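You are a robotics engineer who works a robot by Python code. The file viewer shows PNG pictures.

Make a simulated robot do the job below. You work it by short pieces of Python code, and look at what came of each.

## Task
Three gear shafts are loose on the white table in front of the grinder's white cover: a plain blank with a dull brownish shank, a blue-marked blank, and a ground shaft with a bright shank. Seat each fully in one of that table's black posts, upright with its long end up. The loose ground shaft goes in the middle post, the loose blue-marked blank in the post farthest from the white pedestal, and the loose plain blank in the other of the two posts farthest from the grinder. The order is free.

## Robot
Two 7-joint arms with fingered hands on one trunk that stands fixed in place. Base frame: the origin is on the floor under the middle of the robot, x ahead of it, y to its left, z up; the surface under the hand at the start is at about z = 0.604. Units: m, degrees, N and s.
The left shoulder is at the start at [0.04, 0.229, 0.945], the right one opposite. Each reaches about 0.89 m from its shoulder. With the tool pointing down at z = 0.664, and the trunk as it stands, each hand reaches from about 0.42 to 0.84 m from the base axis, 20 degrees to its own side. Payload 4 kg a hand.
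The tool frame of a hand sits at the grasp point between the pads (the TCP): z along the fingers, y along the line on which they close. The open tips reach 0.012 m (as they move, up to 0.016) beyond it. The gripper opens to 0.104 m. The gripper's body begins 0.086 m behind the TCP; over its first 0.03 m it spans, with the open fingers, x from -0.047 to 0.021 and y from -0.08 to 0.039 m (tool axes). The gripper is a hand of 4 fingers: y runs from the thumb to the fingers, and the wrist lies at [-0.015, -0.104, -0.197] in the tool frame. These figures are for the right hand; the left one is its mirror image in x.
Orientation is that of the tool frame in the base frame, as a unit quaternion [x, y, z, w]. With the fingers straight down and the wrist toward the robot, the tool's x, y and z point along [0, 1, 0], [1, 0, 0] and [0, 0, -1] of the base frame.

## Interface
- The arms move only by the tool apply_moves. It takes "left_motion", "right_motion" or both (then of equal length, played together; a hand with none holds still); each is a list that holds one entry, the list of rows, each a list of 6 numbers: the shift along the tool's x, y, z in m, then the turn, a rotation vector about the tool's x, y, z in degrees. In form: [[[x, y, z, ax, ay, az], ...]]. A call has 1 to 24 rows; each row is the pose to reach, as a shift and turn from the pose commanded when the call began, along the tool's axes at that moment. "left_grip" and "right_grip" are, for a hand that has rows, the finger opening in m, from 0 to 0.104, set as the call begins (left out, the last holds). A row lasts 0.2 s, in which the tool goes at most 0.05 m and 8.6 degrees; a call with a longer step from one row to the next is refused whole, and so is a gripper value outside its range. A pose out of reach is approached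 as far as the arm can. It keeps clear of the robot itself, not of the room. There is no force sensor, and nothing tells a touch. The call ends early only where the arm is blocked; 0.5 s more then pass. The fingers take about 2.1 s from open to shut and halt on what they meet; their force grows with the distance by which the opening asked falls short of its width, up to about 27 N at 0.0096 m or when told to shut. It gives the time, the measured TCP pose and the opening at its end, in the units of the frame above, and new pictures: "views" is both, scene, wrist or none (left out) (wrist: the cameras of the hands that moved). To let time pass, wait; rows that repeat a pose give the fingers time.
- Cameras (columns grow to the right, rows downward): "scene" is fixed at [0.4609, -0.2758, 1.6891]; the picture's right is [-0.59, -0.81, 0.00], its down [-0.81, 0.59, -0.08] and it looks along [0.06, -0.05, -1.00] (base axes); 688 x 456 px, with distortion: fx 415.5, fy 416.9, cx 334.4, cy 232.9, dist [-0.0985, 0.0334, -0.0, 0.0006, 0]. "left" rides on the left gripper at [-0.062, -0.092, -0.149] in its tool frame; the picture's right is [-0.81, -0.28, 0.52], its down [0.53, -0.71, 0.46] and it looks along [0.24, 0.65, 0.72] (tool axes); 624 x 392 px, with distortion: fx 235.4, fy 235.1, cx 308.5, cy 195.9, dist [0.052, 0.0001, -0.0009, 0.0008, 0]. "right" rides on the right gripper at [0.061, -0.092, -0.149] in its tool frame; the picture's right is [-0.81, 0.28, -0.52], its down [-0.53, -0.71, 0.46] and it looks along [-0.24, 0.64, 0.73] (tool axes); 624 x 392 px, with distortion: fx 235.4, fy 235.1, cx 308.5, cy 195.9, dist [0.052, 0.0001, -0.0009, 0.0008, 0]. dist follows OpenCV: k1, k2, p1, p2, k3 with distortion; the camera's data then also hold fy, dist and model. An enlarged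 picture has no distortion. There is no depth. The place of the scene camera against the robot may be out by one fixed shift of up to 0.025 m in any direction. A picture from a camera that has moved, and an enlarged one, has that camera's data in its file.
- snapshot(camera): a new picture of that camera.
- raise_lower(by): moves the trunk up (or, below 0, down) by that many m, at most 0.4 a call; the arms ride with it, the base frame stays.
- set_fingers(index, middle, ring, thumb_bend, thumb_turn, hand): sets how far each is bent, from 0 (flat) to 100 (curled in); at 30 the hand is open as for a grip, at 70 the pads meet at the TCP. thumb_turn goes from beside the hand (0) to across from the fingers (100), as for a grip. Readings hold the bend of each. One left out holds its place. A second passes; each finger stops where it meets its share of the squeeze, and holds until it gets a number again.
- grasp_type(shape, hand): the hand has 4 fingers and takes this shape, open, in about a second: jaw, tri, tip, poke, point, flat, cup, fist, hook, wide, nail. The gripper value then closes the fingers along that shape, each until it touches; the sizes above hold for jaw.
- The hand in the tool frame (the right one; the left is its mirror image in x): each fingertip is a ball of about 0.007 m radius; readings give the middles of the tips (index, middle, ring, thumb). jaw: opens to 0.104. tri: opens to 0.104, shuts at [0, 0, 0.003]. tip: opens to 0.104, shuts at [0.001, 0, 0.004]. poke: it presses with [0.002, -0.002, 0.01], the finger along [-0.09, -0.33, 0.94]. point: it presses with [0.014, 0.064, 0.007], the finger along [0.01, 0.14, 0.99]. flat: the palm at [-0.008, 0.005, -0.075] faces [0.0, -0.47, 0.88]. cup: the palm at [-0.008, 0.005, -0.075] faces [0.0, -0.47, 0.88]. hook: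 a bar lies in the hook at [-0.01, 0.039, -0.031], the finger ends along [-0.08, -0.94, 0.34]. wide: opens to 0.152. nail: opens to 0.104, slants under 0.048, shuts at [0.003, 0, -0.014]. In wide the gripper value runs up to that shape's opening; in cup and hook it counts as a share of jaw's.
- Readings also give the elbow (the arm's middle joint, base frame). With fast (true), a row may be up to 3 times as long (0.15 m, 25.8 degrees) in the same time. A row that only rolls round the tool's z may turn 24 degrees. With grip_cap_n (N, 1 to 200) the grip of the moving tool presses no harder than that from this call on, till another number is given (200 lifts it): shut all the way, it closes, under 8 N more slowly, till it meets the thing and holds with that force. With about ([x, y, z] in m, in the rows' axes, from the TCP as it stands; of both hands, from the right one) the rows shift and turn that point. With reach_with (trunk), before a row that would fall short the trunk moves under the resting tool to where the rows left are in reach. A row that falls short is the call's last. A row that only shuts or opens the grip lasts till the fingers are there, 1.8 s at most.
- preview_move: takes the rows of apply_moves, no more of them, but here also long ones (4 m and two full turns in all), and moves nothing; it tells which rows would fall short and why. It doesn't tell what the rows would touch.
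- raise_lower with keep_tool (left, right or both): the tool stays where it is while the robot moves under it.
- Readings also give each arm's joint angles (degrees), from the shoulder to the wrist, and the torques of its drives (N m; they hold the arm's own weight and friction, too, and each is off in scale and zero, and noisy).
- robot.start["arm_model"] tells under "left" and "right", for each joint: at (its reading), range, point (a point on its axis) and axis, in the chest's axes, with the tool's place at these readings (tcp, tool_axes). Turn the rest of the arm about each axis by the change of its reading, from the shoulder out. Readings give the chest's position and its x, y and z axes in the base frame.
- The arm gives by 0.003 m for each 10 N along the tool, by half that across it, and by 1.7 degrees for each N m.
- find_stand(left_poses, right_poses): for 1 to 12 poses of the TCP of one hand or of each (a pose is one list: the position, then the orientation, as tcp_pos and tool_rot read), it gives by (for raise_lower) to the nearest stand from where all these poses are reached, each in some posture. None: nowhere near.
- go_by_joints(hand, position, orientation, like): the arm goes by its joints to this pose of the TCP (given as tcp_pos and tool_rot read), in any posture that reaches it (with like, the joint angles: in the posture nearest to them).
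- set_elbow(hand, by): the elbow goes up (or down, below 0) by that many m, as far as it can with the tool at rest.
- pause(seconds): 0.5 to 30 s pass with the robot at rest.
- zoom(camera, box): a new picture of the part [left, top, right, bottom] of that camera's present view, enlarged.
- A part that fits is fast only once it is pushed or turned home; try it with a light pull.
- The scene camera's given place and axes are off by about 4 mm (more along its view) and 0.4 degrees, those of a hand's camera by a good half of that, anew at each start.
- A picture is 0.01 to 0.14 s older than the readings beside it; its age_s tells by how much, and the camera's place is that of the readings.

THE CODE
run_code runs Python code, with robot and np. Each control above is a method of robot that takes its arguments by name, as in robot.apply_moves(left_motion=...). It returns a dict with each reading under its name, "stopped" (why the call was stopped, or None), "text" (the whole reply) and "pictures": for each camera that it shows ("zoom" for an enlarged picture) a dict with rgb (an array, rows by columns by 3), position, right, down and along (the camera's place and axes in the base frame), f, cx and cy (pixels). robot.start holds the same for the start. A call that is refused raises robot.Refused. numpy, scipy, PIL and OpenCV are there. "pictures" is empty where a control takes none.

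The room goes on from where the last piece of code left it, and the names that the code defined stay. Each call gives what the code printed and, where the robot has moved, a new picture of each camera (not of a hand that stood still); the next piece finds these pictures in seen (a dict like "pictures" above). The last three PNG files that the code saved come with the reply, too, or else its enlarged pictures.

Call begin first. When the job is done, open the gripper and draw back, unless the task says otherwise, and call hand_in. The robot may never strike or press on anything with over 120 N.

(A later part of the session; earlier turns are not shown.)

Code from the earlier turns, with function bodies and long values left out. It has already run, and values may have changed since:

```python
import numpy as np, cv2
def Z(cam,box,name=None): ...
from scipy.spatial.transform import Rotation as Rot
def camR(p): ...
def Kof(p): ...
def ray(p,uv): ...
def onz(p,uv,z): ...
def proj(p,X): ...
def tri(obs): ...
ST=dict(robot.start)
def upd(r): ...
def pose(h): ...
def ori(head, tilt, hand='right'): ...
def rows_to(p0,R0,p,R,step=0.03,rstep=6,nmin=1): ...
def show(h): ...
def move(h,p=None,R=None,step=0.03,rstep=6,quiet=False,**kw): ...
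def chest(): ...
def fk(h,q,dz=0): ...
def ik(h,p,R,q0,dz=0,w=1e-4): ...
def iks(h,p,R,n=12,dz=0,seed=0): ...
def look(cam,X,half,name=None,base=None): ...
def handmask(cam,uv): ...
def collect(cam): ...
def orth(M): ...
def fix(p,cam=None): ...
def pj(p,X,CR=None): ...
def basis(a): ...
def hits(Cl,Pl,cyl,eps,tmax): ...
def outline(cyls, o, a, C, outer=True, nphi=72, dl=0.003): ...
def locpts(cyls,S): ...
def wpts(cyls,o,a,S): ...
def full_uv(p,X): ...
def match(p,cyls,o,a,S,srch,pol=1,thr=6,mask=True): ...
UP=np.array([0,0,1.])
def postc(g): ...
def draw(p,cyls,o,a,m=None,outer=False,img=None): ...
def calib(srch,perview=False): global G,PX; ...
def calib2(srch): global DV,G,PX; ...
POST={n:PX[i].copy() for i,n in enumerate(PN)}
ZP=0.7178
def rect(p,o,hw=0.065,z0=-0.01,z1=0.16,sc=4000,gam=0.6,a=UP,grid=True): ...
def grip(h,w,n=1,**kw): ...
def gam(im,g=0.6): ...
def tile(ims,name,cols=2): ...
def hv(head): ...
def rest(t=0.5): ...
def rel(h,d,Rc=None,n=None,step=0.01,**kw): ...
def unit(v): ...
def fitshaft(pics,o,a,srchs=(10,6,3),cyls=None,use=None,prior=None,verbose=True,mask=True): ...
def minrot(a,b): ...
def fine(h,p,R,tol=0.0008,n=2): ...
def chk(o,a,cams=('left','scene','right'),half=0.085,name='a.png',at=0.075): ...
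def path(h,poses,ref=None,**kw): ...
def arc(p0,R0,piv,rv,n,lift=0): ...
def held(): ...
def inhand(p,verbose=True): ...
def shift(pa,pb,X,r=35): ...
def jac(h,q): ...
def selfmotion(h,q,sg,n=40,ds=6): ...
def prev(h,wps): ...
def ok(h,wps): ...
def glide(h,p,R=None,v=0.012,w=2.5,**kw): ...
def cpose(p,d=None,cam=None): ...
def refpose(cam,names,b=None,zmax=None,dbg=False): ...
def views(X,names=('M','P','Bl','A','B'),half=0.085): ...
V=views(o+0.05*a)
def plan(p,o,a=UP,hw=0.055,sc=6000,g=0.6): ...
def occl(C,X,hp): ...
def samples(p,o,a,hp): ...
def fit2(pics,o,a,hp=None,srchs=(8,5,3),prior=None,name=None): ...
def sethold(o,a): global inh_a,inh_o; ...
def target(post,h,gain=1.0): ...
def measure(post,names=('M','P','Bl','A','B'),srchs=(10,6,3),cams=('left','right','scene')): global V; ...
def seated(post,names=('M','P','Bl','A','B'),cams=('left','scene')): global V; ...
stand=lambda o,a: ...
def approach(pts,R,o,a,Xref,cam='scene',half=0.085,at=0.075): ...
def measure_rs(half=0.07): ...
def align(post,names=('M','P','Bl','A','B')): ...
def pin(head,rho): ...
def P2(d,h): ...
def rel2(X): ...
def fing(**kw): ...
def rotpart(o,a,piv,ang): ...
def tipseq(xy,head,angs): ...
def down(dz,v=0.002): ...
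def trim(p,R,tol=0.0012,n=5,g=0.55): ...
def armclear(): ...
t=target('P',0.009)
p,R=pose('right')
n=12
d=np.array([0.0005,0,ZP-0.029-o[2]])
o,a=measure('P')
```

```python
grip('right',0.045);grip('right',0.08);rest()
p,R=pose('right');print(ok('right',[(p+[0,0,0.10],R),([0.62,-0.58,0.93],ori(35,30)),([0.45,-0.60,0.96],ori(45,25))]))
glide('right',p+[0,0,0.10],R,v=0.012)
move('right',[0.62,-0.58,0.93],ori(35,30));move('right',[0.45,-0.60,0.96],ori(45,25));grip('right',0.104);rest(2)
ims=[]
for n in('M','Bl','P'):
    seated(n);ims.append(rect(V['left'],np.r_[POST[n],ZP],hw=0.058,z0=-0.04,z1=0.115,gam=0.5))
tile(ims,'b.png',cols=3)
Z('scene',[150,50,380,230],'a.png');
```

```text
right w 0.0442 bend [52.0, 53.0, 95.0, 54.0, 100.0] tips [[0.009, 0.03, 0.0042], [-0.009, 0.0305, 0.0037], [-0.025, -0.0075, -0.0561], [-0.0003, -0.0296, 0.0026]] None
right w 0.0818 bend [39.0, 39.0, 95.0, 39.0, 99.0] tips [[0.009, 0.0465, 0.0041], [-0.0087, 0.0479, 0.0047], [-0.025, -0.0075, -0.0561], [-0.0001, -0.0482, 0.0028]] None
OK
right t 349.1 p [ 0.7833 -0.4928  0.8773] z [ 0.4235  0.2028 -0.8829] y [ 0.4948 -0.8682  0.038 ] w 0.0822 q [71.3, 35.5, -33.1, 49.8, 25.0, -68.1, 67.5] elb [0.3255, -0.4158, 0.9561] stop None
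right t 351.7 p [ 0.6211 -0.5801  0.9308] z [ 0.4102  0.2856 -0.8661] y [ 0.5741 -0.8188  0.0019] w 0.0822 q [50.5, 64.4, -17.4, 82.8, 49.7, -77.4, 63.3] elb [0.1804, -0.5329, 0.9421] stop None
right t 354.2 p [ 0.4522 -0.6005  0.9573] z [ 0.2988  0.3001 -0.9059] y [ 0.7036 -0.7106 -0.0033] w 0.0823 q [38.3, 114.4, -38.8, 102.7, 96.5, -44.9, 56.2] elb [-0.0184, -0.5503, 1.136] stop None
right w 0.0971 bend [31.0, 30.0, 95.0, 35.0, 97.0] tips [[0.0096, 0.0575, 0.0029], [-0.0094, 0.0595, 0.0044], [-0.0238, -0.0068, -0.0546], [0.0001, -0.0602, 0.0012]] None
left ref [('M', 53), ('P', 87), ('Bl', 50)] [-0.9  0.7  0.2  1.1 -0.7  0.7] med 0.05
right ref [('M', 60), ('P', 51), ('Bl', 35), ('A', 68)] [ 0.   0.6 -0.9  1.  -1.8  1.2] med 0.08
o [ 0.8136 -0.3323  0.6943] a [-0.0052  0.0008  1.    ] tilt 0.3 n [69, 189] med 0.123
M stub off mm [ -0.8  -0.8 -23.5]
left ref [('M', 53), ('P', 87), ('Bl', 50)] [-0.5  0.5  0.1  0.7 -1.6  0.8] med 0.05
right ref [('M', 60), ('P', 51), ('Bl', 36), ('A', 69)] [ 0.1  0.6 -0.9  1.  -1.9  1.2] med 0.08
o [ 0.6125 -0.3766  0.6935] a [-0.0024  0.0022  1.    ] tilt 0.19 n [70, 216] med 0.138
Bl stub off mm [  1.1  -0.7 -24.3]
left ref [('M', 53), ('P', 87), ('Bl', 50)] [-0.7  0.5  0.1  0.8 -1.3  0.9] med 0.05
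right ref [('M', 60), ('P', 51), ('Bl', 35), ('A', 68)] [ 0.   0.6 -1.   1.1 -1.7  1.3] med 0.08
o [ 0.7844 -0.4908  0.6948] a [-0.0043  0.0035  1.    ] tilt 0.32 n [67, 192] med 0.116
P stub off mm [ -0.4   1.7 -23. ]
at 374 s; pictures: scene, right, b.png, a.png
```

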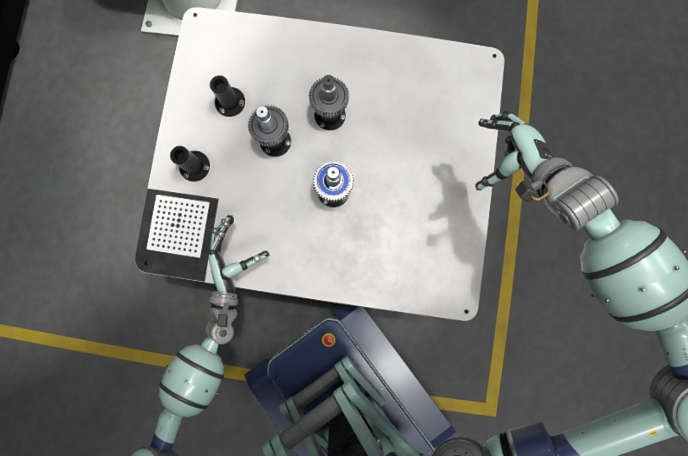

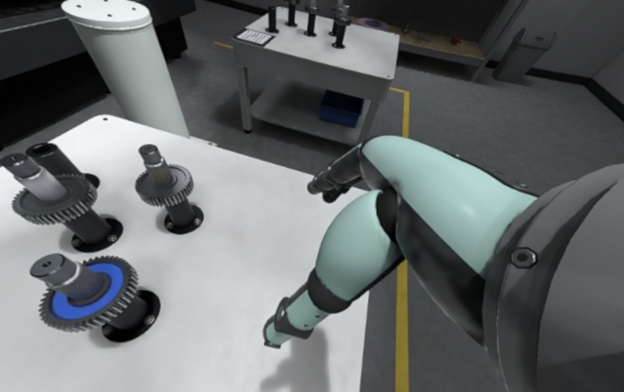

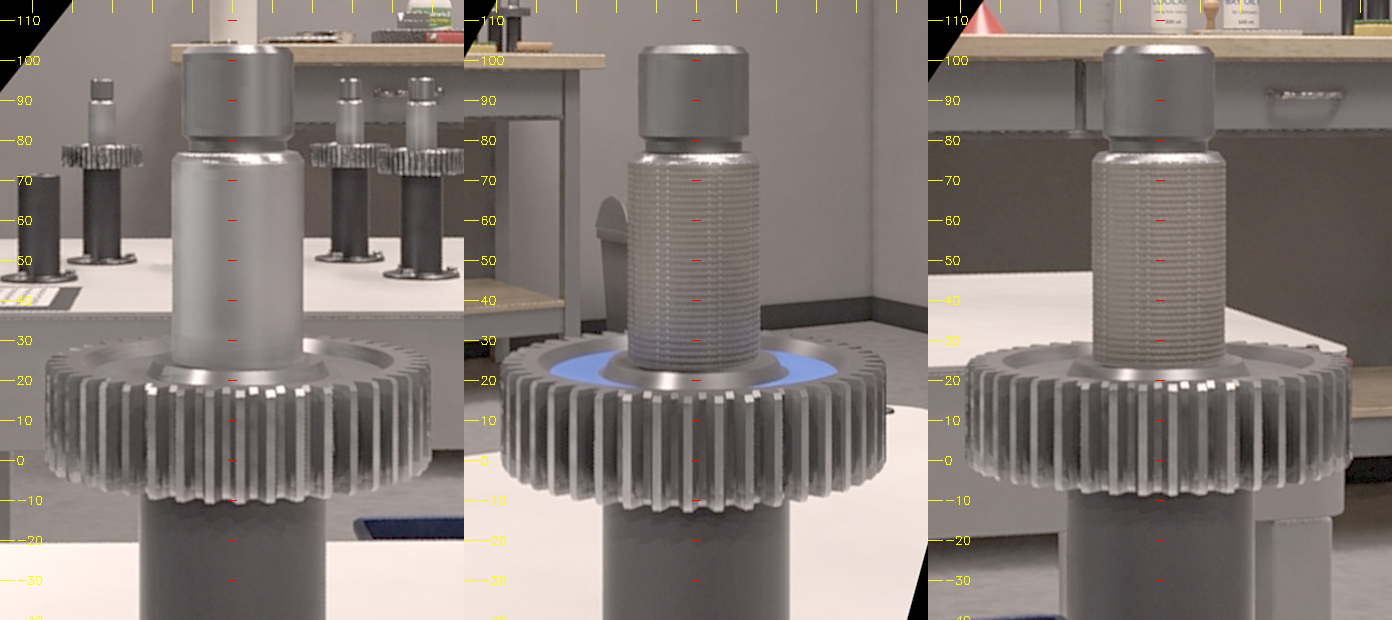

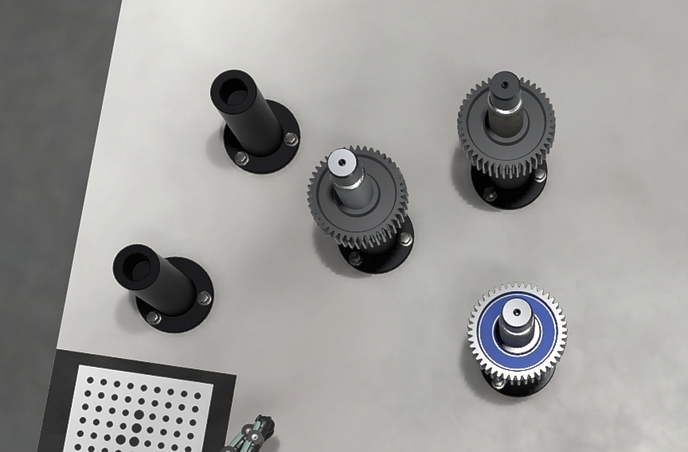

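```python
T=([0.55,-0.04,0.90],ori(-75,65,'left'));print(ok('left',[T]));move('left',*T);rest(2)
Z('scene',[150,50,380,230],'a.png');
```

```text
row 1 (row 1: joint 3, 5 at its end (1 is at the shoulder); short by 0.032 m and 4.0 degrees; another 
!! time_s: 378.5
left_tcp_pos: [0.5649, -0.0606, 0.8693]
left_tool_rot: [0.506, 0.649, -0.35, 0.447]
left_gripper_width: 0.1039
left_shape: jaw
left_bend: [30.0, 30.0, 30.0, 30.0, 97.0]
left_fingertips: [[-0.006, 0.0584, 0.0026], [0.0116, 0.0592, 0.0043], [0.0281, 0.0602, 0.0], [0.0, -0.0588, 0.002]]
left_joint angles: [121.9, 11.9, -146.2, 117.0, 164.8, 50.6, 45.5]
left_joint torques: [16.89, 0.89, 
left t 378.5 p [ 0.5649 -0.0606  0.8693] z [ 0.2261 -0.9071 -0.3551] y [ 0.9701  0.2426 -0.0019] w 0.1039 q [121.9, 11.9, -146.2, 117.0, 164.8, 50.6, 45.5] elb [0.3412, 0.2829, 1.1799] stop None
at 381 s; pictures: scene, left, a.png
```

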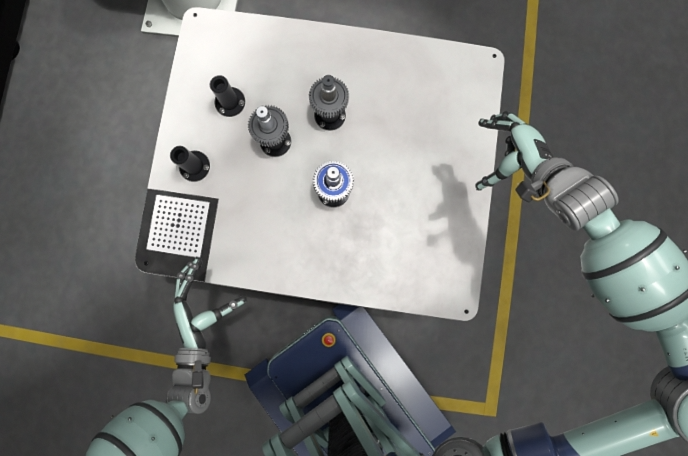

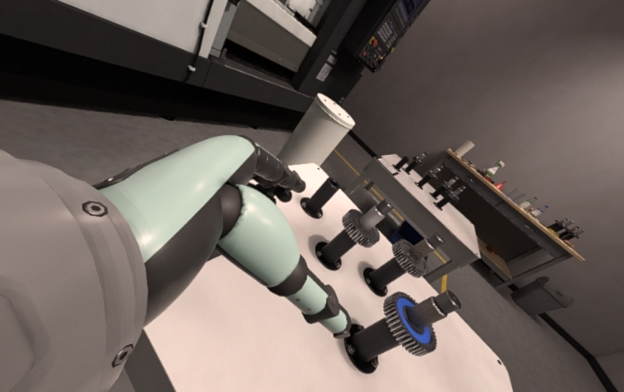

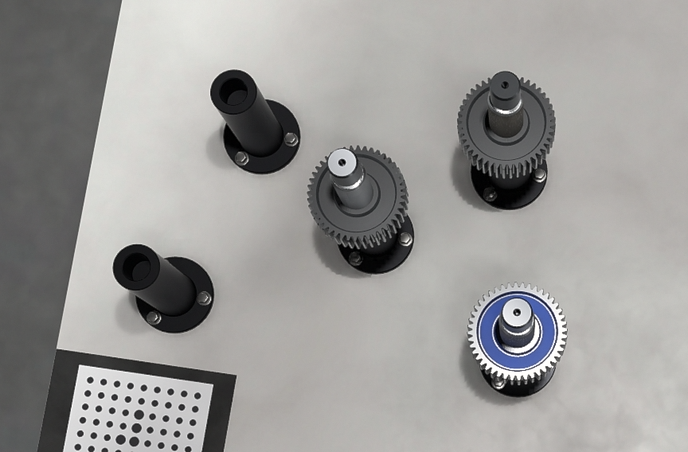

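Request:
hand_in()

```text
Handed in.
```

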